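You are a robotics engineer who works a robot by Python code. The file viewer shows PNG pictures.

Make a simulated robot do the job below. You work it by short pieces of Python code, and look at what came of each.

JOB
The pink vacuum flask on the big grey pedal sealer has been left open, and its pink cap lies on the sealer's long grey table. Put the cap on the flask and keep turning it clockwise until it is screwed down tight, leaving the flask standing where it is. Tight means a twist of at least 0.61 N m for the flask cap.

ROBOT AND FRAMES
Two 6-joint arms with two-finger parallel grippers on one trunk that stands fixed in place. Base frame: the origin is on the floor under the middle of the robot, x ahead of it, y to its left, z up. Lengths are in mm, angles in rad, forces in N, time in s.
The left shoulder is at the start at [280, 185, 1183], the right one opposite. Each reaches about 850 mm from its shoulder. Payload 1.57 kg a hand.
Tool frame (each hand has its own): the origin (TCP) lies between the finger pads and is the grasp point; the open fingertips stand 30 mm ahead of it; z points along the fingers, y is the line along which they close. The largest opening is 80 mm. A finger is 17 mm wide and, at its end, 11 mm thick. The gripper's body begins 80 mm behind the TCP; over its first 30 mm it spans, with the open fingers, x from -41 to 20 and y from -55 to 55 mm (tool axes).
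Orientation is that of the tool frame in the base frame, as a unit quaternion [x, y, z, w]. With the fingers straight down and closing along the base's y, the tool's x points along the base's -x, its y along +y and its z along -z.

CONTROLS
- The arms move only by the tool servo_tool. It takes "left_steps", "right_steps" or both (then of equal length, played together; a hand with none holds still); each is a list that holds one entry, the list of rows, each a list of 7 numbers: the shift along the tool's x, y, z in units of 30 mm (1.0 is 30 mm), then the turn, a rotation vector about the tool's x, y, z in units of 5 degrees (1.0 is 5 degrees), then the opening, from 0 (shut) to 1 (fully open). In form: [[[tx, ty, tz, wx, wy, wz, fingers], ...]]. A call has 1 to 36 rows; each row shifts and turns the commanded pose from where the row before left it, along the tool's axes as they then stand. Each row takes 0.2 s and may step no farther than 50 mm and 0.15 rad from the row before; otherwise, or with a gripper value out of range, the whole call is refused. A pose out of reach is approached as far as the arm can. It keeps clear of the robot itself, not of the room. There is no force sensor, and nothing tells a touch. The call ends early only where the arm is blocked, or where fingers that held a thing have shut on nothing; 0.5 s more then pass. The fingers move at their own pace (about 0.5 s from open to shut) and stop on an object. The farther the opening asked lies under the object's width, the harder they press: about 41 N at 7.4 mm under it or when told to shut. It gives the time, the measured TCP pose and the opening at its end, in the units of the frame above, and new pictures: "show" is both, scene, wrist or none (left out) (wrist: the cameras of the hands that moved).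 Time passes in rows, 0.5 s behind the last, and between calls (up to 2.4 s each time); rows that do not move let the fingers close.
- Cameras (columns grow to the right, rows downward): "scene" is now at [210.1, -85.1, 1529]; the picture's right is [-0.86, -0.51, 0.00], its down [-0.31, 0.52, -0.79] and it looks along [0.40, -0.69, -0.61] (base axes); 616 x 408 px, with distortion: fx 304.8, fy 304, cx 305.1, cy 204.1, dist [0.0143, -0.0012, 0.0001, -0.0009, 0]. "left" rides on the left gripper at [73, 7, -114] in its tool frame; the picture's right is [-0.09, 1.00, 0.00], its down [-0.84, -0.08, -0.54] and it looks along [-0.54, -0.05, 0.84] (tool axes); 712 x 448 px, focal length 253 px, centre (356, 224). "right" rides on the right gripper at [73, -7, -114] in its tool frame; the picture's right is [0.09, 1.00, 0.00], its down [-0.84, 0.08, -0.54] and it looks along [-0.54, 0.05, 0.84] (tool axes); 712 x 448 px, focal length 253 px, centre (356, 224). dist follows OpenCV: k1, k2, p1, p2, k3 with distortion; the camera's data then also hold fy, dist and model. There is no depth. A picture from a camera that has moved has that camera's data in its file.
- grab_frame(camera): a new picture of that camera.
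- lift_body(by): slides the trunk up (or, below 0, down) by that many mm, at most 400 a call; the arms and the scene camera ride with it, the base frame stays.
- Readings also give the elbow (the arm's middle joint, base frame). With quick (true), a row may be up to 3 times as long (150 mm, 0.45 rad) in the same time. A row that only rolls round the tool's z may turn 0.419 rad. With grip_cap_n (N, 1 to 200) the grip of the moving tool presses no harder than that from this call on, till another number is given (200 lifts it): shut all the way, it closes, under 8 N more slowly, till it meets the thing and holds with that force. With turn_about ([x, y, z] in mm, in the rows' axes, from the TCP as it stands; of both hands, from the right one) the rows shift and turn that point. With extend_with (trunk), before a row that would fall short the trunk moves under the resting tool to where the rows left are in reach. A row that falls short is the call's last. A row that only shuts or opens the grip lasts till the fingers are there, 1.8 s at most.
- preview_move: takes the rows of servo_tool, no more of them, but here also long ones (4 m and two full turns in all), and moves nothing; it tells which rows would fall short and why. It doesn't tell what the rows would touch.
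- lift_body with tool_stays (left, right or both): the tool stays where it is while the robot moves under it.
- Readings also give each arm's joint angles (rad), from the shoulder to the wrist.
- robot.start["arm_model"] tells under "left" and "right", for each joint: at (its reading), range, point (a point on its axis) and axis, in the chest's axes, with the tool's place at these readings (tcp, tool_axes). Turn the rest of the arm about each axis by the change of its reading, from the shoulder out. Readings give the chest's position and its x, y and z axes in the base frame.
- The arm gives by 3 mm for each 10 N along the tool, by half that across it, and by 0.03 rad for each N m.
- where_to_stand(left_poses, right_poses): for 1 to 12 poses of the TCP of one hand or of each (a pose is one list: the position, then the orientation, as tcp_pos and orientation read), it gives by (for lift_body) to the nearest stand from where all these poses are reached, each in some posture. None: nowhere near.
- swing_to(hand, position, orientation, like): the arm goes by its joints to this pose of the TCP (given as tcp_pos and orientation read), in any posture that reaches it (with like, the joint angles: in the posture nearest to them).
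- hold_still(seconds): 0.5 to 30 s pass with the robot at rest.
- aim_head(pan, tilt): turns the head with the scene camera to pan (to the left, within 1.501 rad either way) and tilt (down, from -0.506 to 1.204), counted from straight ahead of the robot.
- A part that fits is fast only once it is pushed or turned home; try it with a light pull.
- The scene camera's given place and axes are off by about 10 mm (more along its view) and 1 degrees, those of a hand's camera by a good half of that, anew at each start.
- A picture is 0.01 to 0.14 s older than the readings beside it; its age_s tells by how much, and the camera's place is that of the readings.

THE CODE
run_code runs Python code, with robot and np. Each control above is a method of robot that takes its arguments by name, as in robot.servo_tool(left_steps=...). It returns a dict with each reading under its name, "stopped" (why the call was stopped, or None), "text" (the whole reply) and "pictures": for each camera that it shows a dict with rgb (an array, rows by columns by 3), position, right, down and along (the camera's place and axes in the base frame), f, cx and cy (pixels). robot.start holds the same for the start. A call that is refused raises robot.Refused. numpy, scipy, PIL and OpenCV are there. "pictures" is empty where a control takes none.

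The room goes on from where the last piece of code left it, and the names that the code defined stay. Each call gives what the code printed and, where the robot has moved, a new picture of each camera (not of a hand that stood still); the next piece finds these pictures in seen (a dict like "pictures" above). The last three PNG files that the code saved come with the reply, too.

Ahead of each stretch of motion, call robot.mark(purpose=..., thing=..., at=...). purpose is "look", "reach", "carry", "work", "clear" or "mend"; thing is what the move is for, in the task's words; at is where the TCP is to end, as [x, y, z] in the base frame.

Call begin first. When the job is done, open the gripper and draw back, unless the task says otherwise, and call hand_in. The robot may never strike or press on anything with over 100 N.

Request:
begin()

```text
The code runs in /workdir/runs/start0.
time_s: 0.0
left_tcp_pos: [608.9, -34.7, 1176.3]
left_orientation: [0.0, 1.0, 0.0, -0.001]
left_gripper_width: 80.0
left_joint angles: [-0.592, 0.251, 0.0, 1.756, 0.0, 1.136, 0.592]
left_elbow: [376.3, 116.2, 1493.9]
right_tcp_pos: [355.9, -457.9, 1154.0]
right_orientation: [-0.001, 1.0, 0.001, 0.0]
right_gripper_width: 80.1
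right_joint angles: [1.302, -0.042, 0.0, 2.204, 0.0, 0.979, -1.304]
right_elbow: [285.0, -205.3, 1512.1]
trunk travel left (down, up): [-778.0, 212.0]
chest position: [281.0, -0.3, 1183.3]
chest axes: [[1.0, 0.0004, -0.0001], [-0.0004, 1.0, 0.0001], [0.0001, -0.0001, 1.0]]
head pan, tilt: [-1.04, 0.653]
at 0 s; pictures: scene, right, left
```

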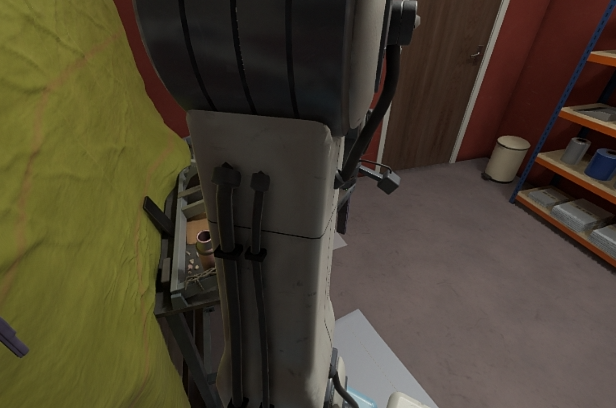

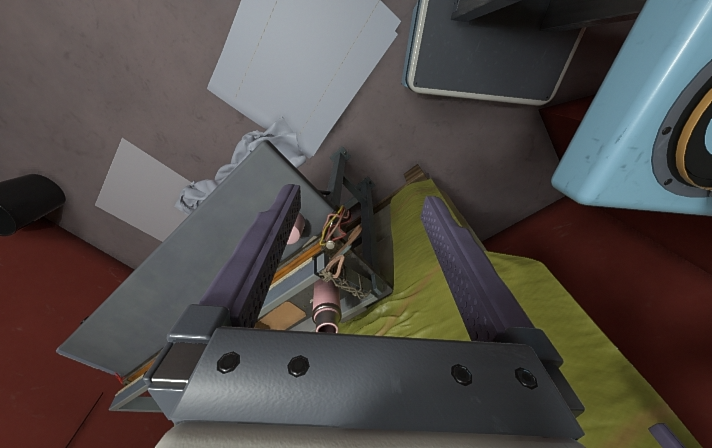

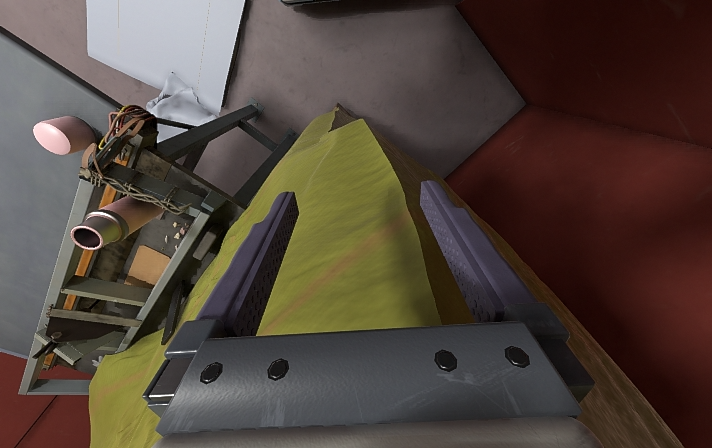

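```python
import pprint, cv2
from PIL import Image
s=robot.start
for k,v in s.items():
    if k not in('pictures','text'): print(k); pprint.pprint(v,width=160)
for k,p in s['pictures'].items():
    print(k,{a:b for a,b in p.items() if a!='rgb'})
def crop(p,x0,y0,x1,y1,sc,name,grid=0):
    im=p['rgb'] if isinstance(p,dict) else p
    c=cv2.resize(im[y0:y1,x0:x1],None,fx=sc,fy=sc,interpolation=cv2.INTER_CUBIC)
    Image.fromarray(c).save(name)
P0=s['pictures']
crop(P0['left'],0,80,260,400,4,'a.png')
crop(P0['right'],240,170,420,350,6,'b.png')
crop(P0['scene'],130,130,270,330,5,'c.png')
```

```text
stopped
None
time_s
0.0
left_tcp_pos
[608.9, -34.7, 1176.3]
left_orientation
[0.0, 1.0, 0.0, -0.001]
left_gripper_width
80.0
left_joint angles
[-0.592, 0.251, 0.0, 1.756, 0.0, 1.136, 0.592]
left_elbow
[376.3, 116.2, 1493.9]
right_tcp_pos
[355.9, -457.9, 1154.0]
right_orientation
[-0.001, 1.0, 0.001, 0.0]
right_gripper_width
80.1
right_joint angles
[1.302, -0.042, 0.0, 2.204, 0.0, 0.979, -1.304]
right_elbow
[285.0, -205.3, 1512.1]
trunk travel left (down, up)
[-778.0, 212.0]
chest position
[281.0, -0.3, 1183.3]
chest axes
[[1.0, 0.0004, -0.0001], [-0.0004, 1.0, 0.0001], [0.0001, -0.0001, 1.0]]
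head pan, tilt
[-1.04, 0.653]
arm_model
{'left': {'at': [-0.59097, 0.25098, 0.0, 1.75545, 0.00017, 1.13534, 0.59114],
          'axis': [[-0.0001, 0.0001, 1.0],
                   [0.5571, 0.8304, 0.0],
                   [0.0, 0.0, 0.0],
                   [0.5571, 0.8304, 0.0],
                   [-0.7529, 0.5051, 0.4218],
                   [0.5571, 0.8305, -0.0001],
                   [0.0001, 0.0001, 1.0]],
          'point': [[-0.1, 185.1, -99.9],
                    [-0.1, 185.1, 0.1],
                    [20.2, 171.4, 95.6],
                    [96.2, 120.5, 309.6],
                    [178.8, 65.0, 302.5],
                    [328.0, -35.1, 218.9],
                    [328.0, -35.1, 148.9]],
          'range': [[-1.95477, 1.95477], [-0.31416, 2.70526], [0.0, 0.0], [0.03491, 2.56563], [-2.86234, 2.86234], [-2.00713, 2.00713], [-3.00197, 3.00197]],
          'slides': [False, False, False, False, False, False, False],
          'tcp': [328.0, -35.1, -6.1],
          'tool_axes': [[-1.0, -0.0002, 0.0001], [-0.0002, 1.0, -0.0001], [-0.0001, -0.0001, -1.0]]},
 'right': {'at': [1.30271, -0.04154, 0.0, 2.20453, -0.00017, 0.97843, -1.30306],
           'axis': [[0.0001, -0.0001, -1.0],
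                    [0.9643, 0.265, 0.0001],
                    [0.0, 0.0, 0.0],
                    [0.9643, 0.265, 0.0001],
                    [0.2199, -0.8001, -0.5582],
                    [0.9642, 0.265, 0.0],
                    [0.0, -0.0002, -1.0]],
           'point': [[-0.1, -184.9, -99.9],
                     [-0.1, -184.9, 0.1],
                     [-1.2, -181.0, 98.6],
                     [5.7, -206.0, 329.9],
                     [31.4, -299.7, 307.3],
                     [75.0, -458.2, 196.7],
                     [75.0, -458.2, 126.7]],
           'range': [[-1.95477, 1.95477], [-0.31416, 2.70526], [0.0, 0.0], [0.03491, 2.56563], [-2.86234, 2.86234], [-2.00713, 2.00713], [-3.00197, 3.00197]],
           'slides': [False, False, False, False, False, False, False],
           'tcp': [75.0, -458.2, -28.3],
           'tool_axes': [[-1.0, -0.0005, 0.0], [-0.0005, 1.0, -0.0002], [0.0, -0.0002, -1.0]]}}
scene {'position': array([ 210.1,  -85.1, 1529. ]), 'right': array([-0.8625, -0.5061,  0.    ]), 'down': array([-0.3074,  0.5238, -0.7945]), 'along': array([ 0.402 , -0.6852, -0.6073]), 'f': 304.8, 'cx': 305.1, 'cy': 204.1, 'fy': 304.0, 'dist': array([ 0.0143, -0.0012,  0.0001, -0.0009,  0.    ]), 'model': 'radial', 'age_s': 0.116}
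right {'position': array([ 282. , -466. , 1269.2]), 'right': array([-9.280e-02,  9.957e-01, -4.000e-04]), 'down': array([0.8366, 0.0782, 0.5421]), 'along': array([ 0.5399,  0.05  , -0.8403]), 'f': 253.1, 'cx': 356.0, 'cy': 224.0, 'age_s': 0.11}
left {'position': array([ 535.8,  -27.8, 1290.5]), 'right': array([ 9.230e-02,  9.957e-01, -3.000e-04]), 'down': array([ 0.8377, -0.0775,  0.5406]), 'along': array([ 0.5383, -0.05  , -0.8413]), 'f': 253.1, 'cx': 356.0, 'cy': 224.0, 'age_s': 0.103}
at 0 s; pictures: a.png, b.png, c.png
```

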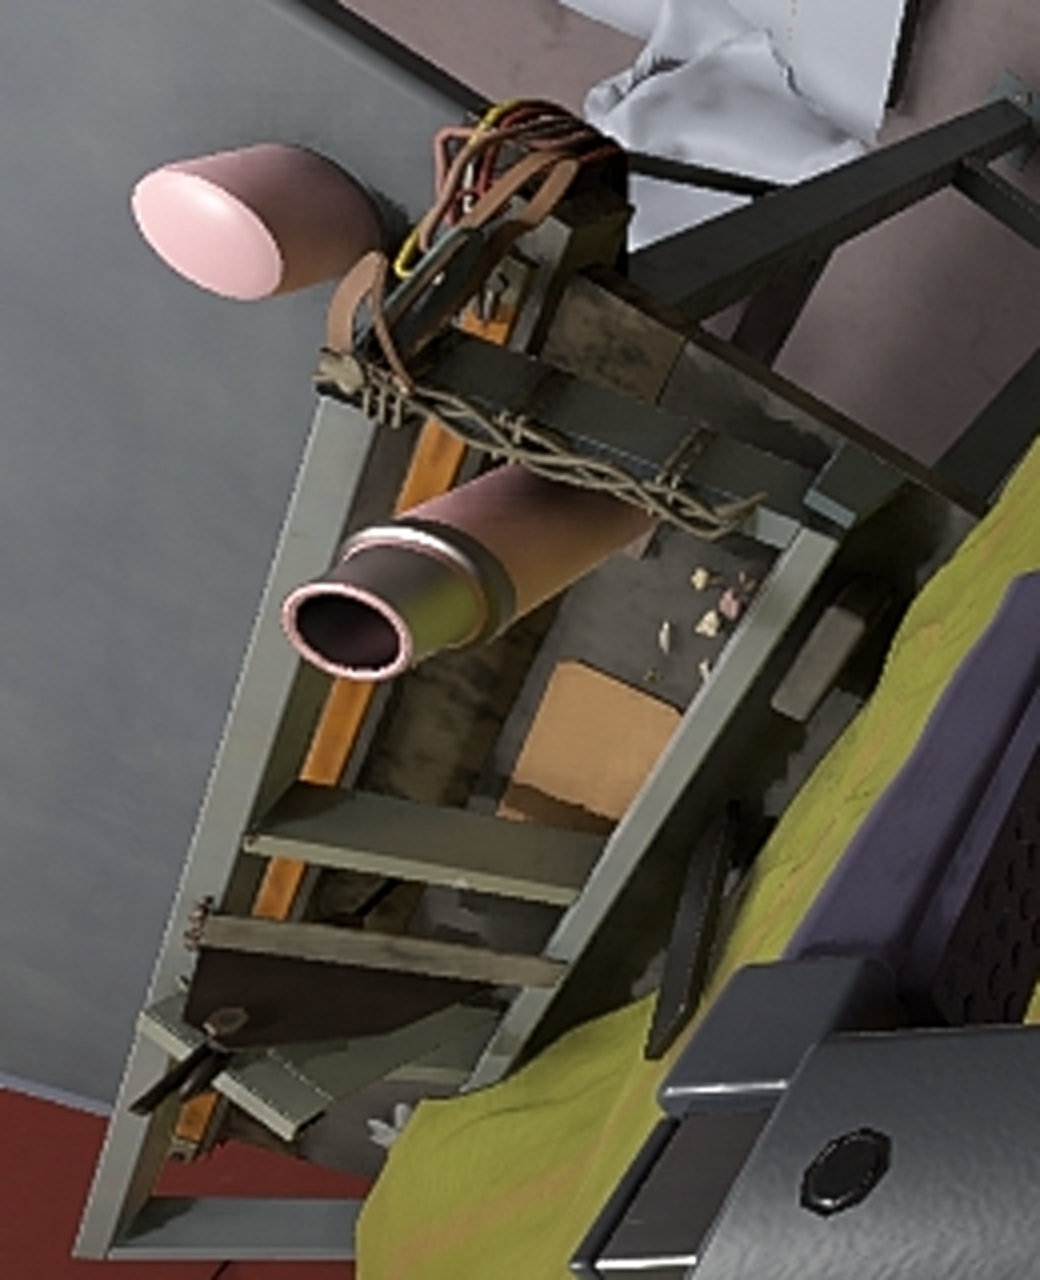

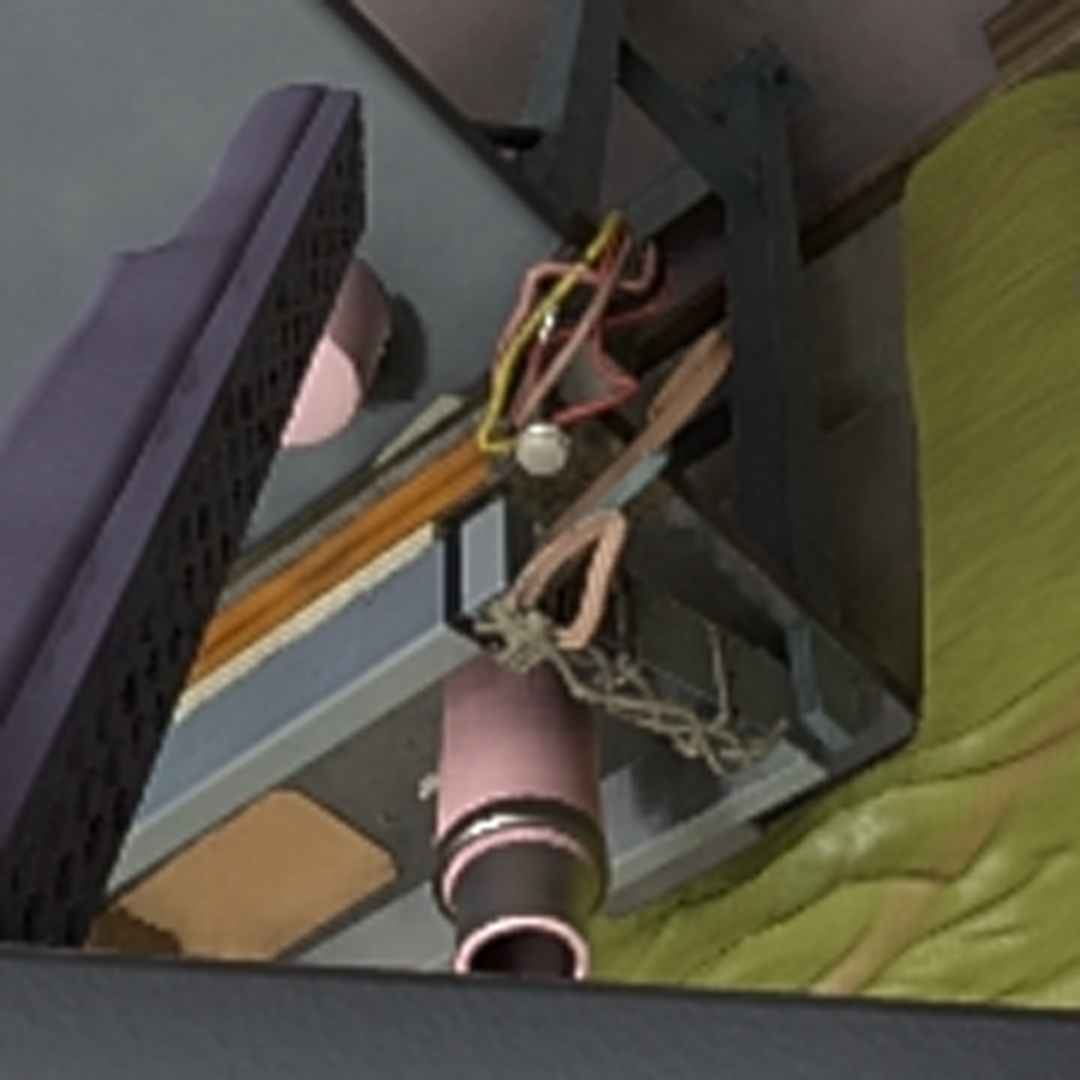

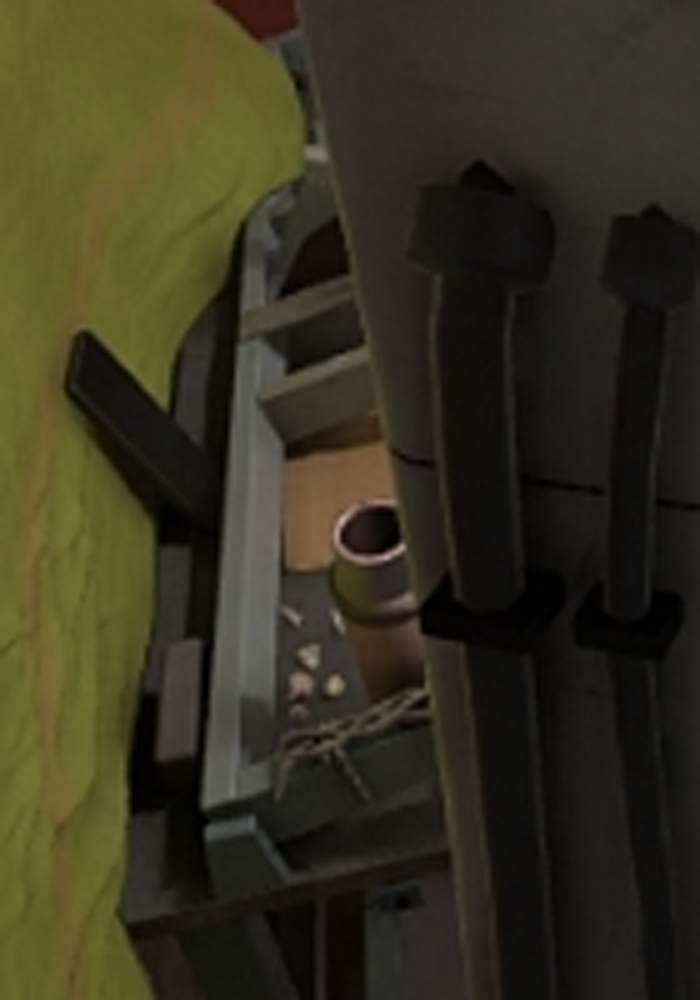

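```python
from scipy.spatial.transform import Rotation as Rot
from scipy.optimize import least_squares
np.set_printoptions(precision=3,suppress=True,linewidth=160)
def Rc(p):
    M=np.array([p['right'],p['down'],p['along']]).T
    u,_,vt=np.linalg.svd(M); return u@vt
def KD(p):
    return np.array([[p['f'],0,p['cx']],[0,p.get('fy',p['f']),p['cy']],[0,0,1.]]), np.array(p.get('dist',np.zeros(5)),float)
def ray(p,u,v):
    K,D=KD(p); x=cv2.undistortPoints(np.array([[[u,v]]],float),K,D)[0,0]
    d=Rc(p)@np.array([x[0],x[1],1]); return np.array(p['position'],float),d/np.linalg.norm(d)
def proj(p,X):
    X=np.atleast_2d(X).astype(float); K,D=KD(p); Y=(X-p['position'])@Rc(p)
    return cv2.projectPoints(Y,np.zeros(3),np.zeros(3),K,D)[0][:,0]
def tri(*obs):
    A=np.zeros((3,3));b=np.zeros(3);rs=[ray(*o) for o in obs]
    for o,d in rs:
        M=np.eye(3)-np.outer(d,d);A+=M;b+=M@o
    X=np.linalg.solve(A,b)
    return X,np.array([np.linalg.norm(np.cross(X-o,d)) for o,d in rs])
def onz(p,u,v,z):
    o,d=ray(p,u,v);return o+d*(z-o[2])/d[2]
L=lambda u,v:(P0['left'],u/4-.4,80+v/4-.4)
R=lambda u,v:(P0['right'],240+u/6-.4,170+v/6-.4)
S=lambda u,v:(P0['scene'],130+u/5-.4,130+v/5-.4)
print('mouth',tri(L(347,631),R(523,965),S(373,533)),tri(L(347,631),R(523,965)))
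print('cap top',tri(L(208,233),R(305,388)))
print('frame corner near',tri(L(322,395),R(447,625)))
print('frame corner far',tri(L(838,540),R(828,770),S(205,808)))
print('cardboard corner',tri(L(565,660),R(295,790)))
print('cardboard corner2',tri(R(398,870),S(287,570)))
print('base corner',tri(R(918,725),S(125,915)))
print('wire top',tri(L(375,255),R(615,512)))
print('yellow',tri(L(402,273),R(487,445)))
```

```text
mouth (array([ 738.664, -475.243,  961.429]), array([ 7.887,  7.187, 13.288])) (array([ 733.385, -481.601,  961.307]), array([1.447, 1.447]))
cap top (array([ 600.091, -574.768,  832.365]), array([0.981, 0.981]))
frame corner near (array([ 661.601, -518.175,  881.066]), array([0.923, 0.923]))
frame corner far (array([ 784.862, -358.192,  828.889]), array([ 7.544,  5.768, 11.902]))
cardboard corner (array([ 872.46 , -603.201,  782.889]), array([0.374, 0.374]))
cardboard corner2 (array([ 999.737, -564.648,  725.61 ]), array([2.561, 2.561]))
base corner (array([ 839.19 , -305.792,  747.838]), array([0.014, 0.014]))
wire top (array([ 608.987, -462.806,  875.804]), array([1.672, 1.672]))
yellow (array([ 626.932, -511.592,  821.994]), array([1.328, 1.328]))
at 0 s; pictures: none, as the robot has not moved
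```

```python
robot.mark(purpose="look",thing="the way to the pink vacuum flask",at=[608.9,-34.7,1176.3])
r=robot.aim_head(pan=-0.62,tilt=0.80)
S1=r['pictures']['scene']
print({a:b for a,b in S1.items() if a!='rgb'})
crop(S1,0,0,616,408,2,'a.png')
crop(P0['left'],0,0,712,448,2,'b.png')
crop(P0['right'],0,0,712,448,2,'c.png')
```

```text
{'position': array([ 234.4,  -53.2, 1515.2]), 'right': array([-0.582, -0.814,  0.   ]), 'down': array([-0.582,  0.416, -0.698]), 'along': array([ 0.568, -0.406, -0.716]), 'f': 304.8, 'cx': 305.1, 'cy': 204.1, 'fy': 304.0, 'dist': array([ 0.014, -0.001,  0.   , -0.001,  0.   ]), 'model': 'radial', 'age_s': 0.097}
at 1 s; pictures: scene, a.png, b.png, c.png
```

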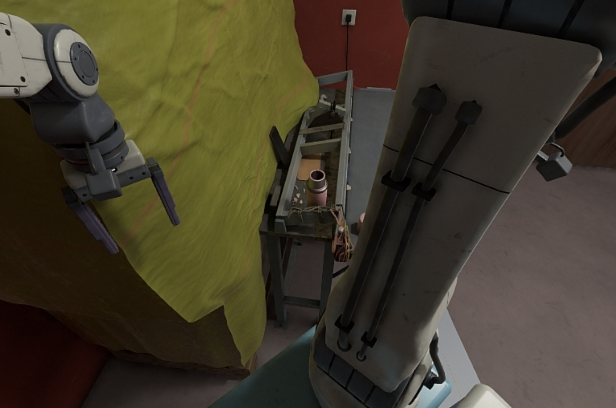

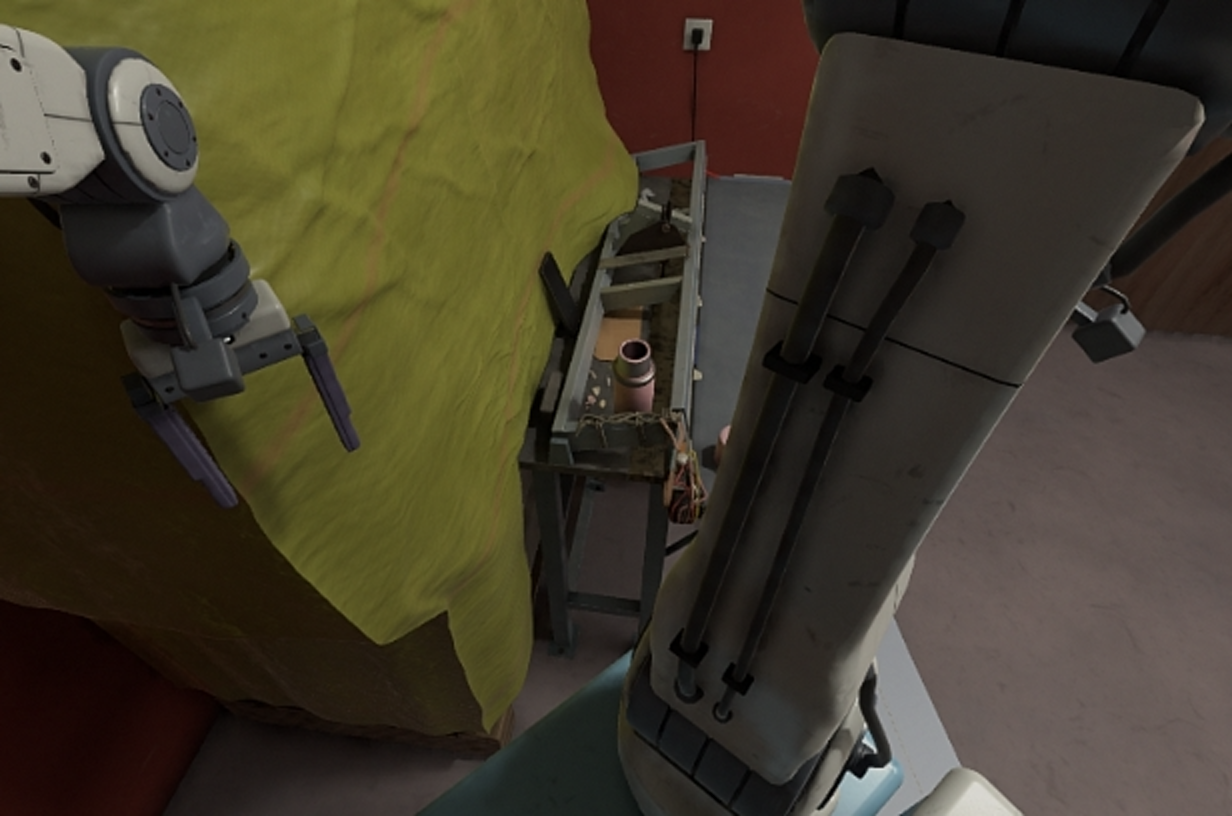

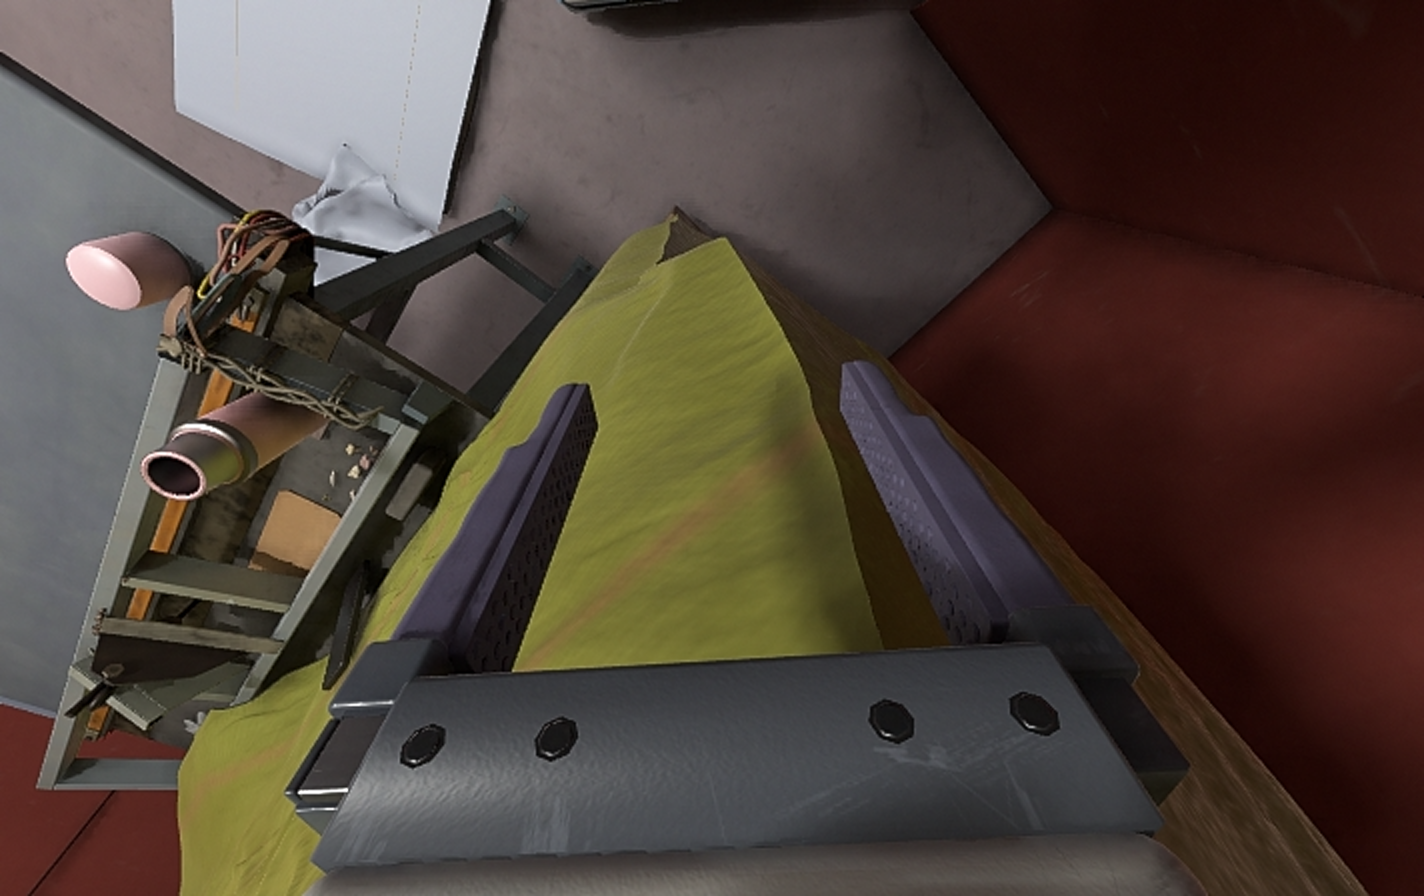

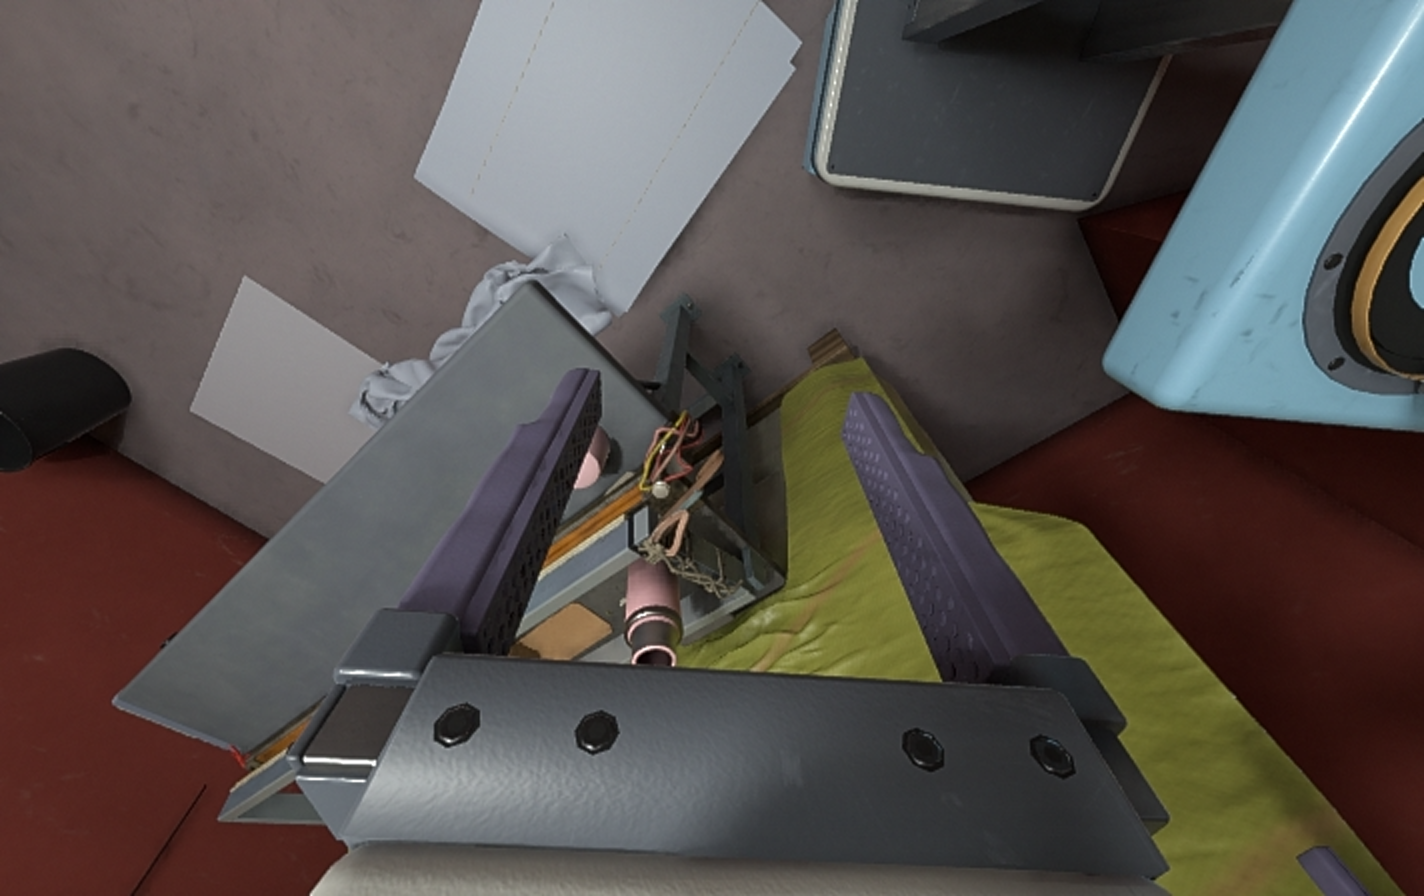

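```python
L2=lambda u,v:(P0['left'],u/2-.25,v/2-.25)
R2=lambda u,v:(P0['right'],u/2-.25,v/2-.25)
S2=lambda u,v:(S1,u/2-.25,v/2-.25)
print('mouth',tri(L(347,631),R(523,965),S2(634,351)), proj(S1,[733.4,-481.6,961.3])*2)
print('tarp flap corner',tri(L2(725,238),R2(1082,522),S2(382,643)))
print('tarp notch',tri(L2(657,263),R2(973,503),S2(448,610)))
print('tarp low',tri(L2(673,213),R2(862,358),S2(489,735)))
print('stripe on edge',tri(L2(815,430),R2(1335,815),S2(243,490)))
print('foot',tri(L2(585,258),R2(738,358),S2(555,655)))
crop(S1,280,150,380,250,10,'a.png')
crop(P0['left'],60,175,180,265,10,'b.png')
crop(P0['left'],20,100,120,175,10,'c.png')
```

```text
mouth (array([ 740.125, -474.33 ,  959.73 ]), array([ 9.809,  8.036, 15.803])) [[651.845 349.643]]
tarp flap corner (array([618.158, -19.737, 839.334]), array([5.304, 1.216, 6.071]))
tarp notch (array([652.88 , -95.799, 765.404]), array([5.503, 4.754, 1.971]))
tarp low (array([673.603, -99.88 , 242.373]), array([16.016,  7.423, 20.863]))
stripe on edge (array([ 649.9  ,    9.651, 1109.873]), array([5.672, 0.897, 6.249]))
foot (array([ 790.129, -333.882,   37.134]), array([24.607, 18.776, 41.061]))
at 1 s; pictures: a.png, b.png, c.png
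```

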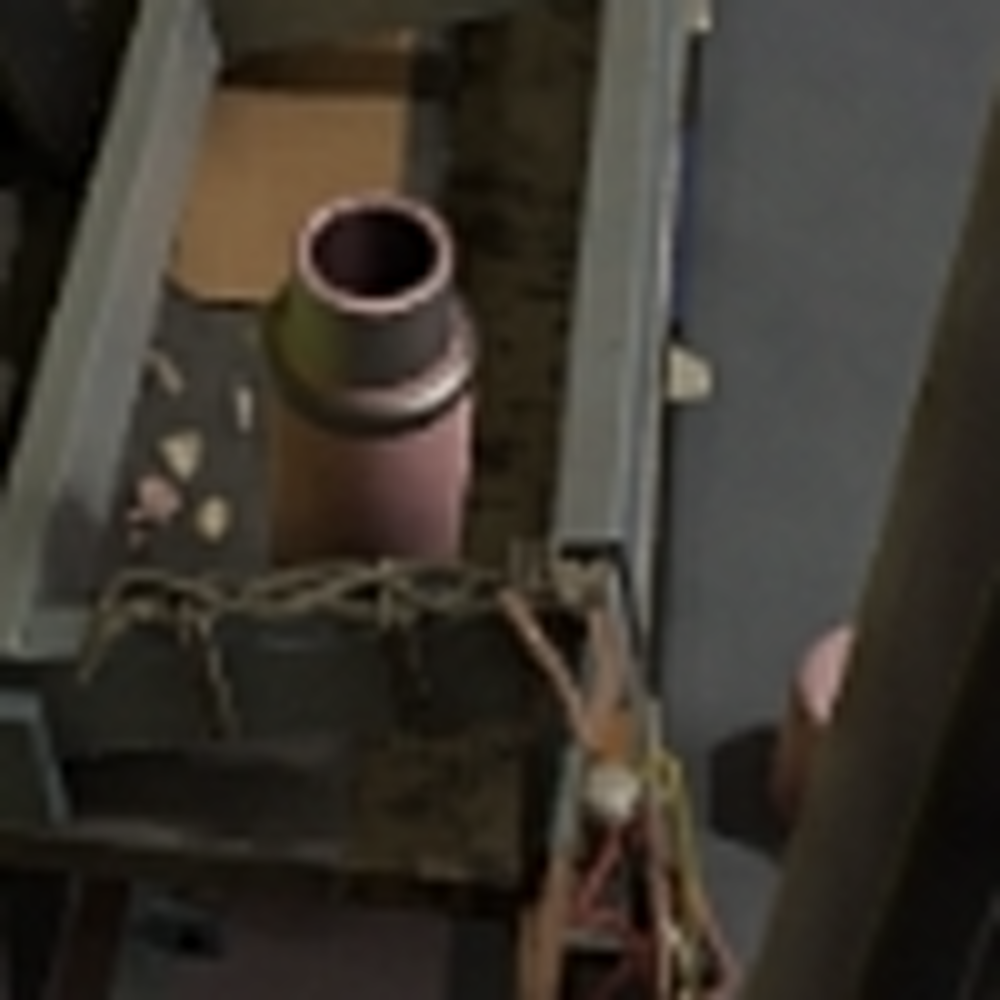

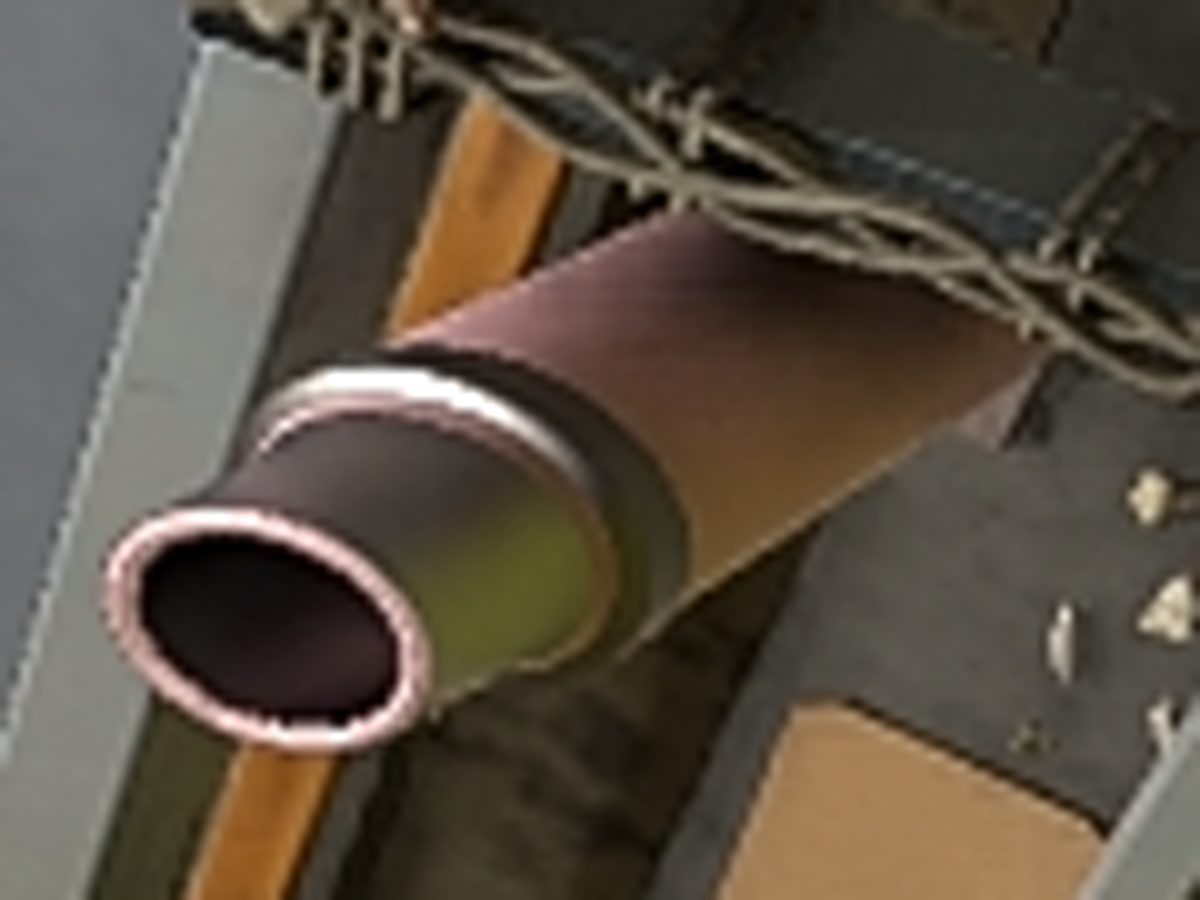

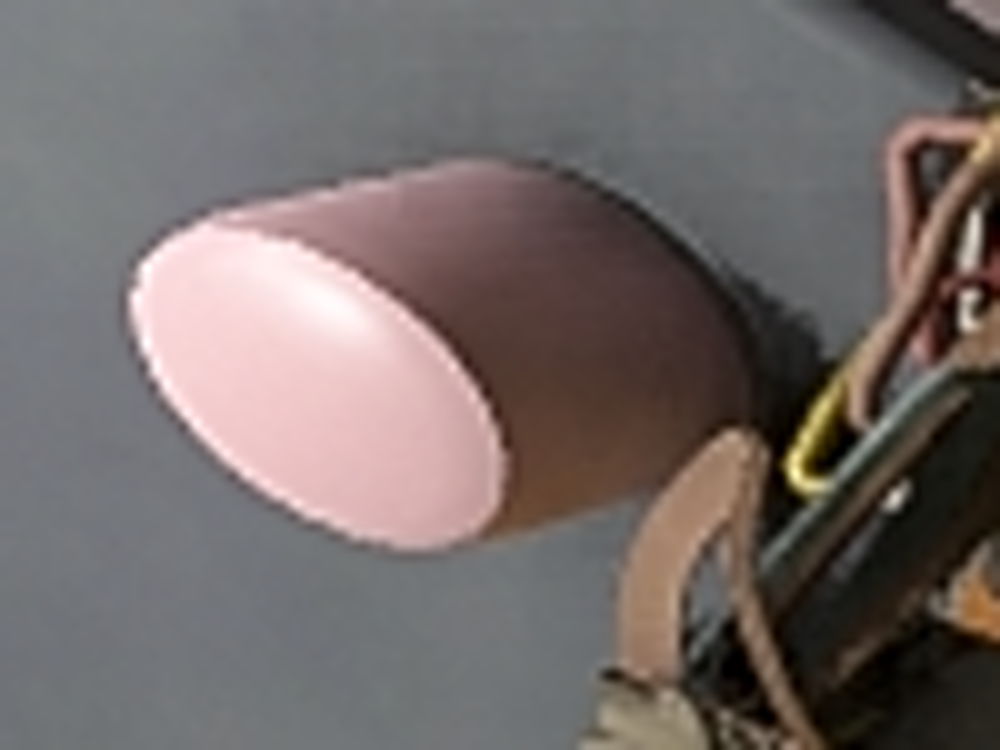

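```python
def fitc(p,pts,z):
    Q=np.array([onz(p,u,v,z) for u,v in pts])[:,:2]
    f=lambda a:np.linalg.norm(Q-a[:2],axis=1)-a[2]
    s=least_squares(f,[*Q.mean(0),30]);return s.x,np.abs(s.fun).max()
def fitzr(p,pts,c,z0):
    def f(a):
        Q=np.array([onz(p,u,v,a[0]) for u,v in pts])[:,:2]
        return np.linalg.norm(Q-c[:2],axis=1)-a[1]
    s=least_squares(f,[z0,30]);return s.x,np.abs(s.fun).max()
def px(pts,x0,y0,sc): return [((u+.5)/sc-.5+x0,(v+.5)/sc-.5+y0) for u,v in pts]
pl=P0['left']
m=fitc(pl,px([(103,600),(130,535),(220,508),(330,535),(405,600),(430,670),(400,728),(320,750),(220,730),(140,675)],60,175,10),961.3);print('mouth',m)
print('neck base',fitzr(pl,px([(258,455),(300,420),(370,408),(470,430),(550,490),(595,570),(575,635)],60,175,10),m[0],920))
print('band top',fitzr(pl,px([(265,405),(310,370),(380,362),(480,388),(570,450),(630,550),(622,620)],60,175,10),m[0],920))
print('band bottom',fitzr(pl,px([(400,345),(500,355),(600,405),(670,480),(692,550),(675,612)],60,175,10),m[0],900))
c=fitc(pl,px([(130,300),(160,245),(225,225),(330,255),(440,335),(500,430),(500,505),(420,552),(300,515),(190,425)],20,100,10),832.4);print('cap top',c)
print('cap bottom',fitzr(pl,px([(470,160),(550,172),(640,225),(715,305),(750,385)],20,100,10),c[0],770))
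print('table corner',tri(R2(535,280),R2(535,281))[0] if 0 else '')
for z in (750,760,770,780):
    print(z,onz(*L2(0,60),z),onz(*L2(232,222),z),onz(*R2(535,283),z),onz(*R2(668,420),z))
print('cardboard corners',tri(L(565,660),R(398,870)),)
# arm model
AM=robot.start['arm_model']
def fk(h,q,chest):
    m=AM[h];T=np.eye(4);pts=[]
    for i in range(7):
        a=np.array(m['axis'][i]);p=np.array(m['point'][i])
        pts.append((T@np.r_[p,1])[:3]+chest)
        if np.linalg.norm(a)>.5:
            Rm=Rot.from_rotvec(a/np.linalg.norm(a)*(q[i]-m['at'][i])).as_matrix()
            A=np.eye(4);A[:3,:3]=Rm;A[:3,3]=p-Rm@p;T=T@A
    return (T@np.r_[m['tcp'],1])[:3]+chest,T[:3,:3]@np.array(m['tool_axes']).T,np.array(pts)
def ik(h,pos,Rm,chest,q0):
    idx=[0,1,3,4,5,6];rg=np.array(AM[h]['range'])[idx]
    def f(x):
        q=np.zeros(7);q[idx]=x;p,Rr,_=fk(h,q,chest)
        return np.r_[p-pos,200*Rot.from_matrix(Rr@Rm.T).as_rotvec()]
    s=least_squares(f,np.clip(np.array(q0)[idx],rg[:,0]+1e-4,rg[:,1]-1e-4),bounds=(rg[:,0],rg[:,1]))
    q=np.zeros(7);q[idx]=s.x;return q,np.linalg.norm(s.fun)
```

```text
mouth (array([ 732.869, -480.237,   24.801]), np.float64(3.145106698959477))
neck base (array([930.392,  25.039]), np.float64(1.5307640910931326))
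band top (array([925.585,  29.169]), np.float64(1.635290771066682))
band bottom (array([917.865,  31.329]), np.float64(2.9037726428638884))
cap top (array([ 601.057, -574.313,   28.11 ]), np.float64(0.6420300830218011))
cap bottom (array([785.223,  30.775]), np.float64(0.5102222482035579))
table corner 
750 [ 434.87  -626.956  750.   ] [ 573.665 -507.225  750.   ] [ 434.515 -631.712  750.   ] [ 580.667 -491.011  750.   ]
760 [ 436.737 -615.871  760.   ] [ 572.964 -498.355  760.   ] [ 431.577 -628.52   760.   ] [ 574.914 -490.53   760.   ]
770 [ 438.604 -604.786  770.   ] [ 572.263 -489.485  770.   ] [ 428.64  -625.328  770.   ] [ 569.162 -490.048  770.   ]
780 [ 440.472 -593.7    780.   ] [ 571.563 -480.615  780.   ] [ 425.702 -622.137  780.   ] [ 563.409 -489.566  780.   ]
cardboard corners (array([ 838.01 , -541.39 ,  843.491]), array([5.889, 5.889]))
at 1 s; pictures: none, as the robot has not moved
```

```python
def circ(c,r,n=(0,0,1),N=90):
    n=np.array(n,float);n/=np.linalg.norm(n);a=np.cross(n,[0,1,0.01]);a/=np.linalg.norm(a);b=np.cross(n,a)
    t=np.linspace(0,2*np.pi,N);return np.array(c)+r*(np.outer(np.cos(t),a)+np.outer(np.sin(t),b))
def over(p,box,sc,curves,name,gain=1):
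    x0,y0,x1,y1=box
    c=cv2.resize(p['rgb'][y0:y1,x0:x1],None,fx=sc,fy=sc,interpolation=cv2.INTER_CUBIC).copy()
    if gain!=1: c=(255*(c/255.)**(1/gain)).astype(np.uint8)
    for cu in curves:
        uv=(proj(p,cu)-[x0,y0]+.5)*sc-.5
        for u,v in uv:
            if abs(u)<5000 and abs(v)<5000: cv2.circle(c,(int(round(u)),int(round(v))),1,(0,255,0),-1)
    Image.fromarray(c).save(name)
cs=[circ([732.9,-480.2,961.3],24.8),circ([732.9,-480.2,918],31.3),circ([732.9,-480.2,850],31.3),circ([732.9,-480.2,790],31.3)]
over(pl,(60,175,180,265),10,cs,'a.png')
over(P0['right'],(290,260,370,345),10,cs,'b.png')
over(S1,(280,150,380,250),10,cs,'c.png')
```

```text
at 1 s; pictures: a.png, b.png, c.png
```

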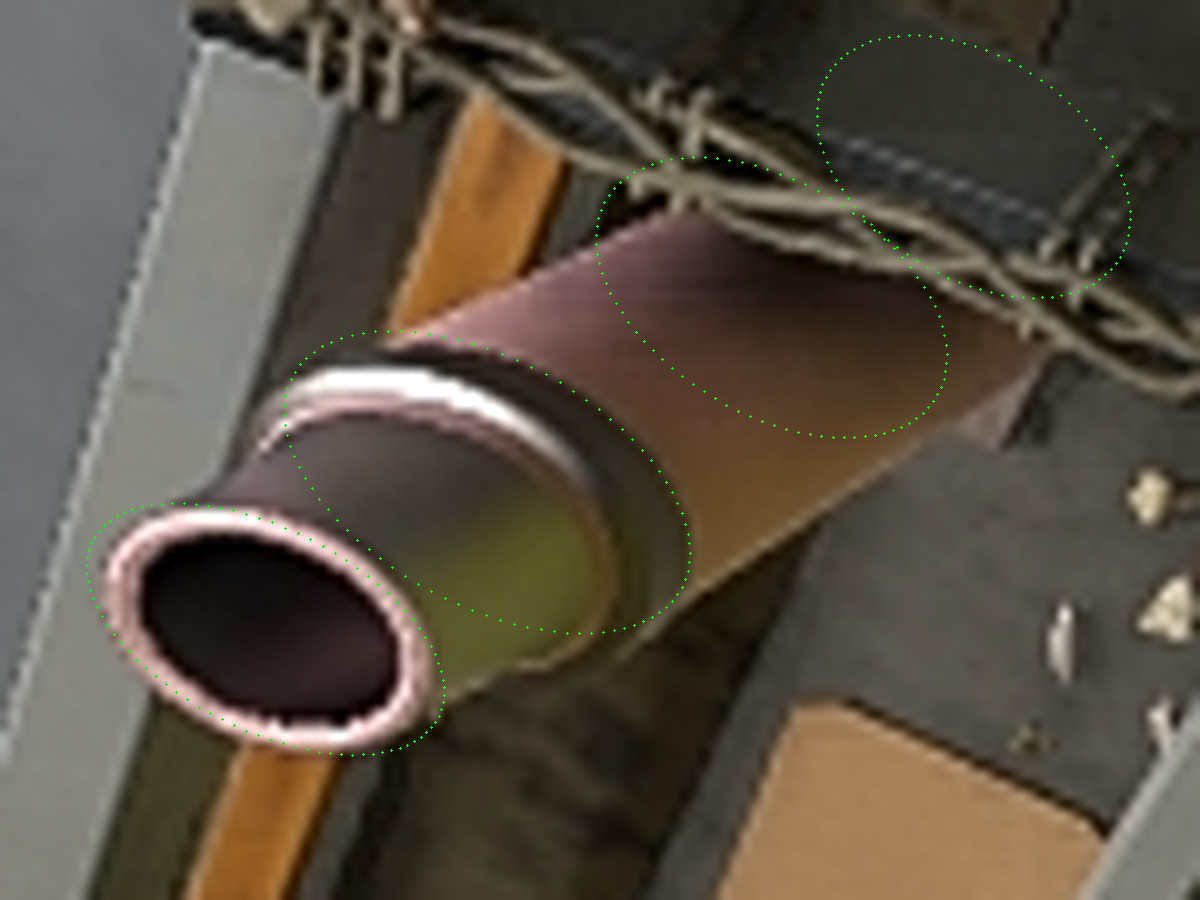

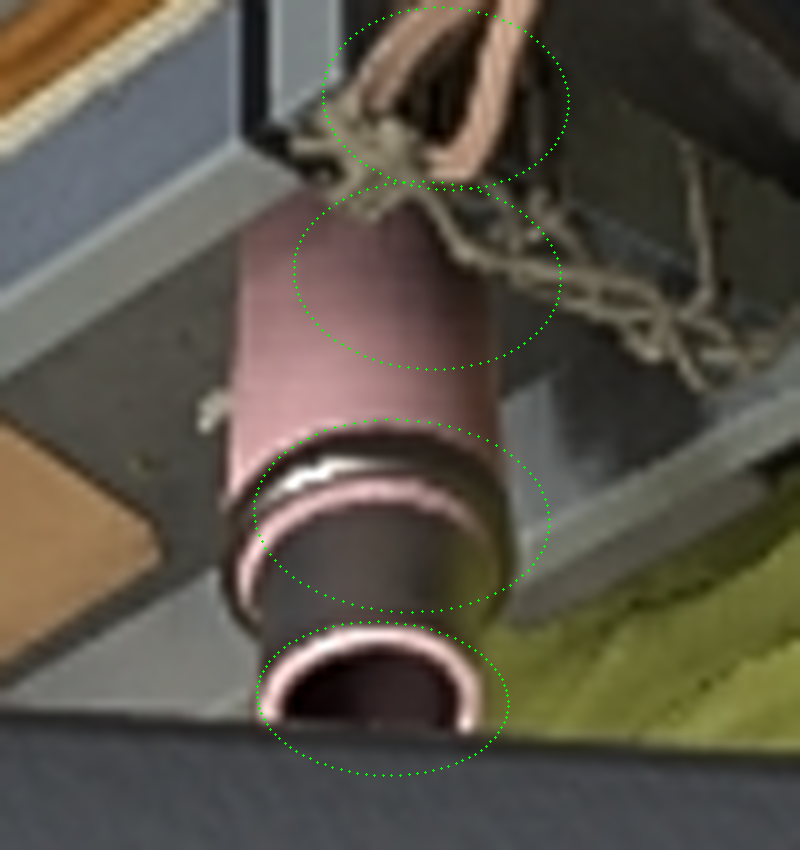

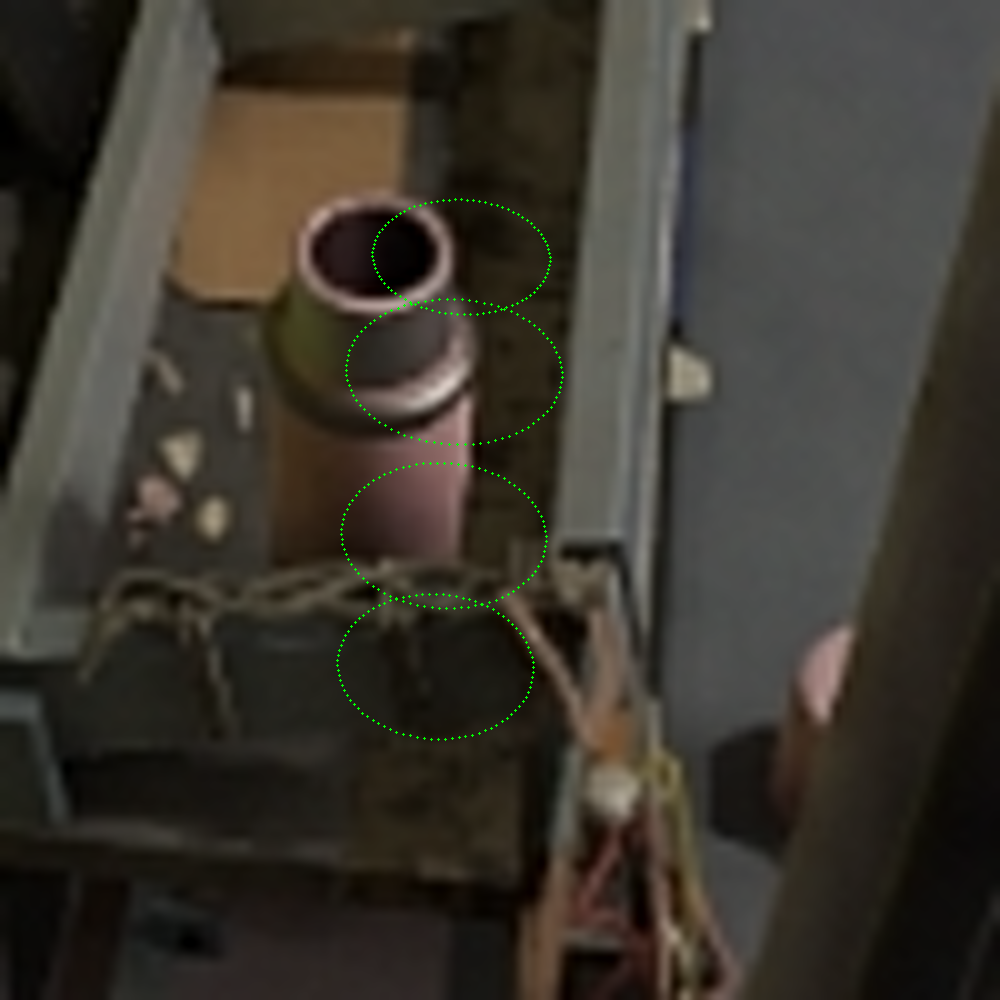

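```python
def plane_n(p,a,b):
    n=np.cross(ray(p,*a)[1],ray(p,*b)[1]);return n/np.linalg.norm(n)
E=[(pl,px([(400,343),(690,212)],60,175,10),px([(690,600),(960,420)],60,175,10)),
   (P0['right'],px([(228,490),(243,230)],290,260,10),px([(503,480),(493,280)],290,260,10)),
   (S1,px([(273,420),(270,560)],280,150,10),px([(472,410),(460,560)],280,150,10))]
N=[]
for p,e1,e2 in E:
    n=plane_n(p,*e1)+plane_n(p,*e2);n/=np.linalg.norm(n);N.append(n);print(n,np.degrees(np.arcsin(n[2])))
ax=np.linalg.svd(np.array(N))[2][-1];ax*=np.sign(ax[2]);print(ax,np.degrees(np.arccos(ax[2])))
# sealer's legs, rail
print('leg R',plane_n(P0['right'],R(725,190)[1:],R(740,530)[1:]))
print('leg S',plane_n(S1,S2(535,470)[1:],S2(555,645)[1:]))
print('rail far end',tri(L2(38,788),R2(219,820),S2(704,142)),tri(L2(38,788),R2(219,820)))
print('wall corner',plane_n(pl,L2(1055,208)[1:],L2(1424,297)[1:]))
for c in ('left','right'):
    F=[robot.grab_frame(camera=c)['pictures'][c] for i in range(4)]
    F[0]['rgb']=np.mean([f['rgb'] for f in F],0).astype(np.uint8)
    globals()['A0'+c]=F[0]
over(A0left,(60,90,260,300),6,[],'a.png',1.6)
over(A0right,(250,140,410,345),6,[],'b.png',1.6)
over(S1,(240,60,380,340),5,[],'c.png',1.6)
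```

```text
[0.932 0.354 0.07 ] 4.041907304697716
[-0.027  0.995 -0.096] -5.494946010878434
[0.63  0.776 0.009] 0.5402029959368987
[-0.113  0.089  0.99 ] 8.277274624876192
leg R [ 0.141 -0.99   0.006]
leg S [0.431 0.902 0.016]
rail far end (array([ 1329.002, -1164.882,   899.782]), array([14.78 , 22.714, 36.51 ])) (array([ 1334.845, -1196.497,   897.233]), array([1.941, 1.941]))
wall corner [ 0.957 -0.289  0.003]
at 1 s; pictures: a.png, b.png, c.png
```

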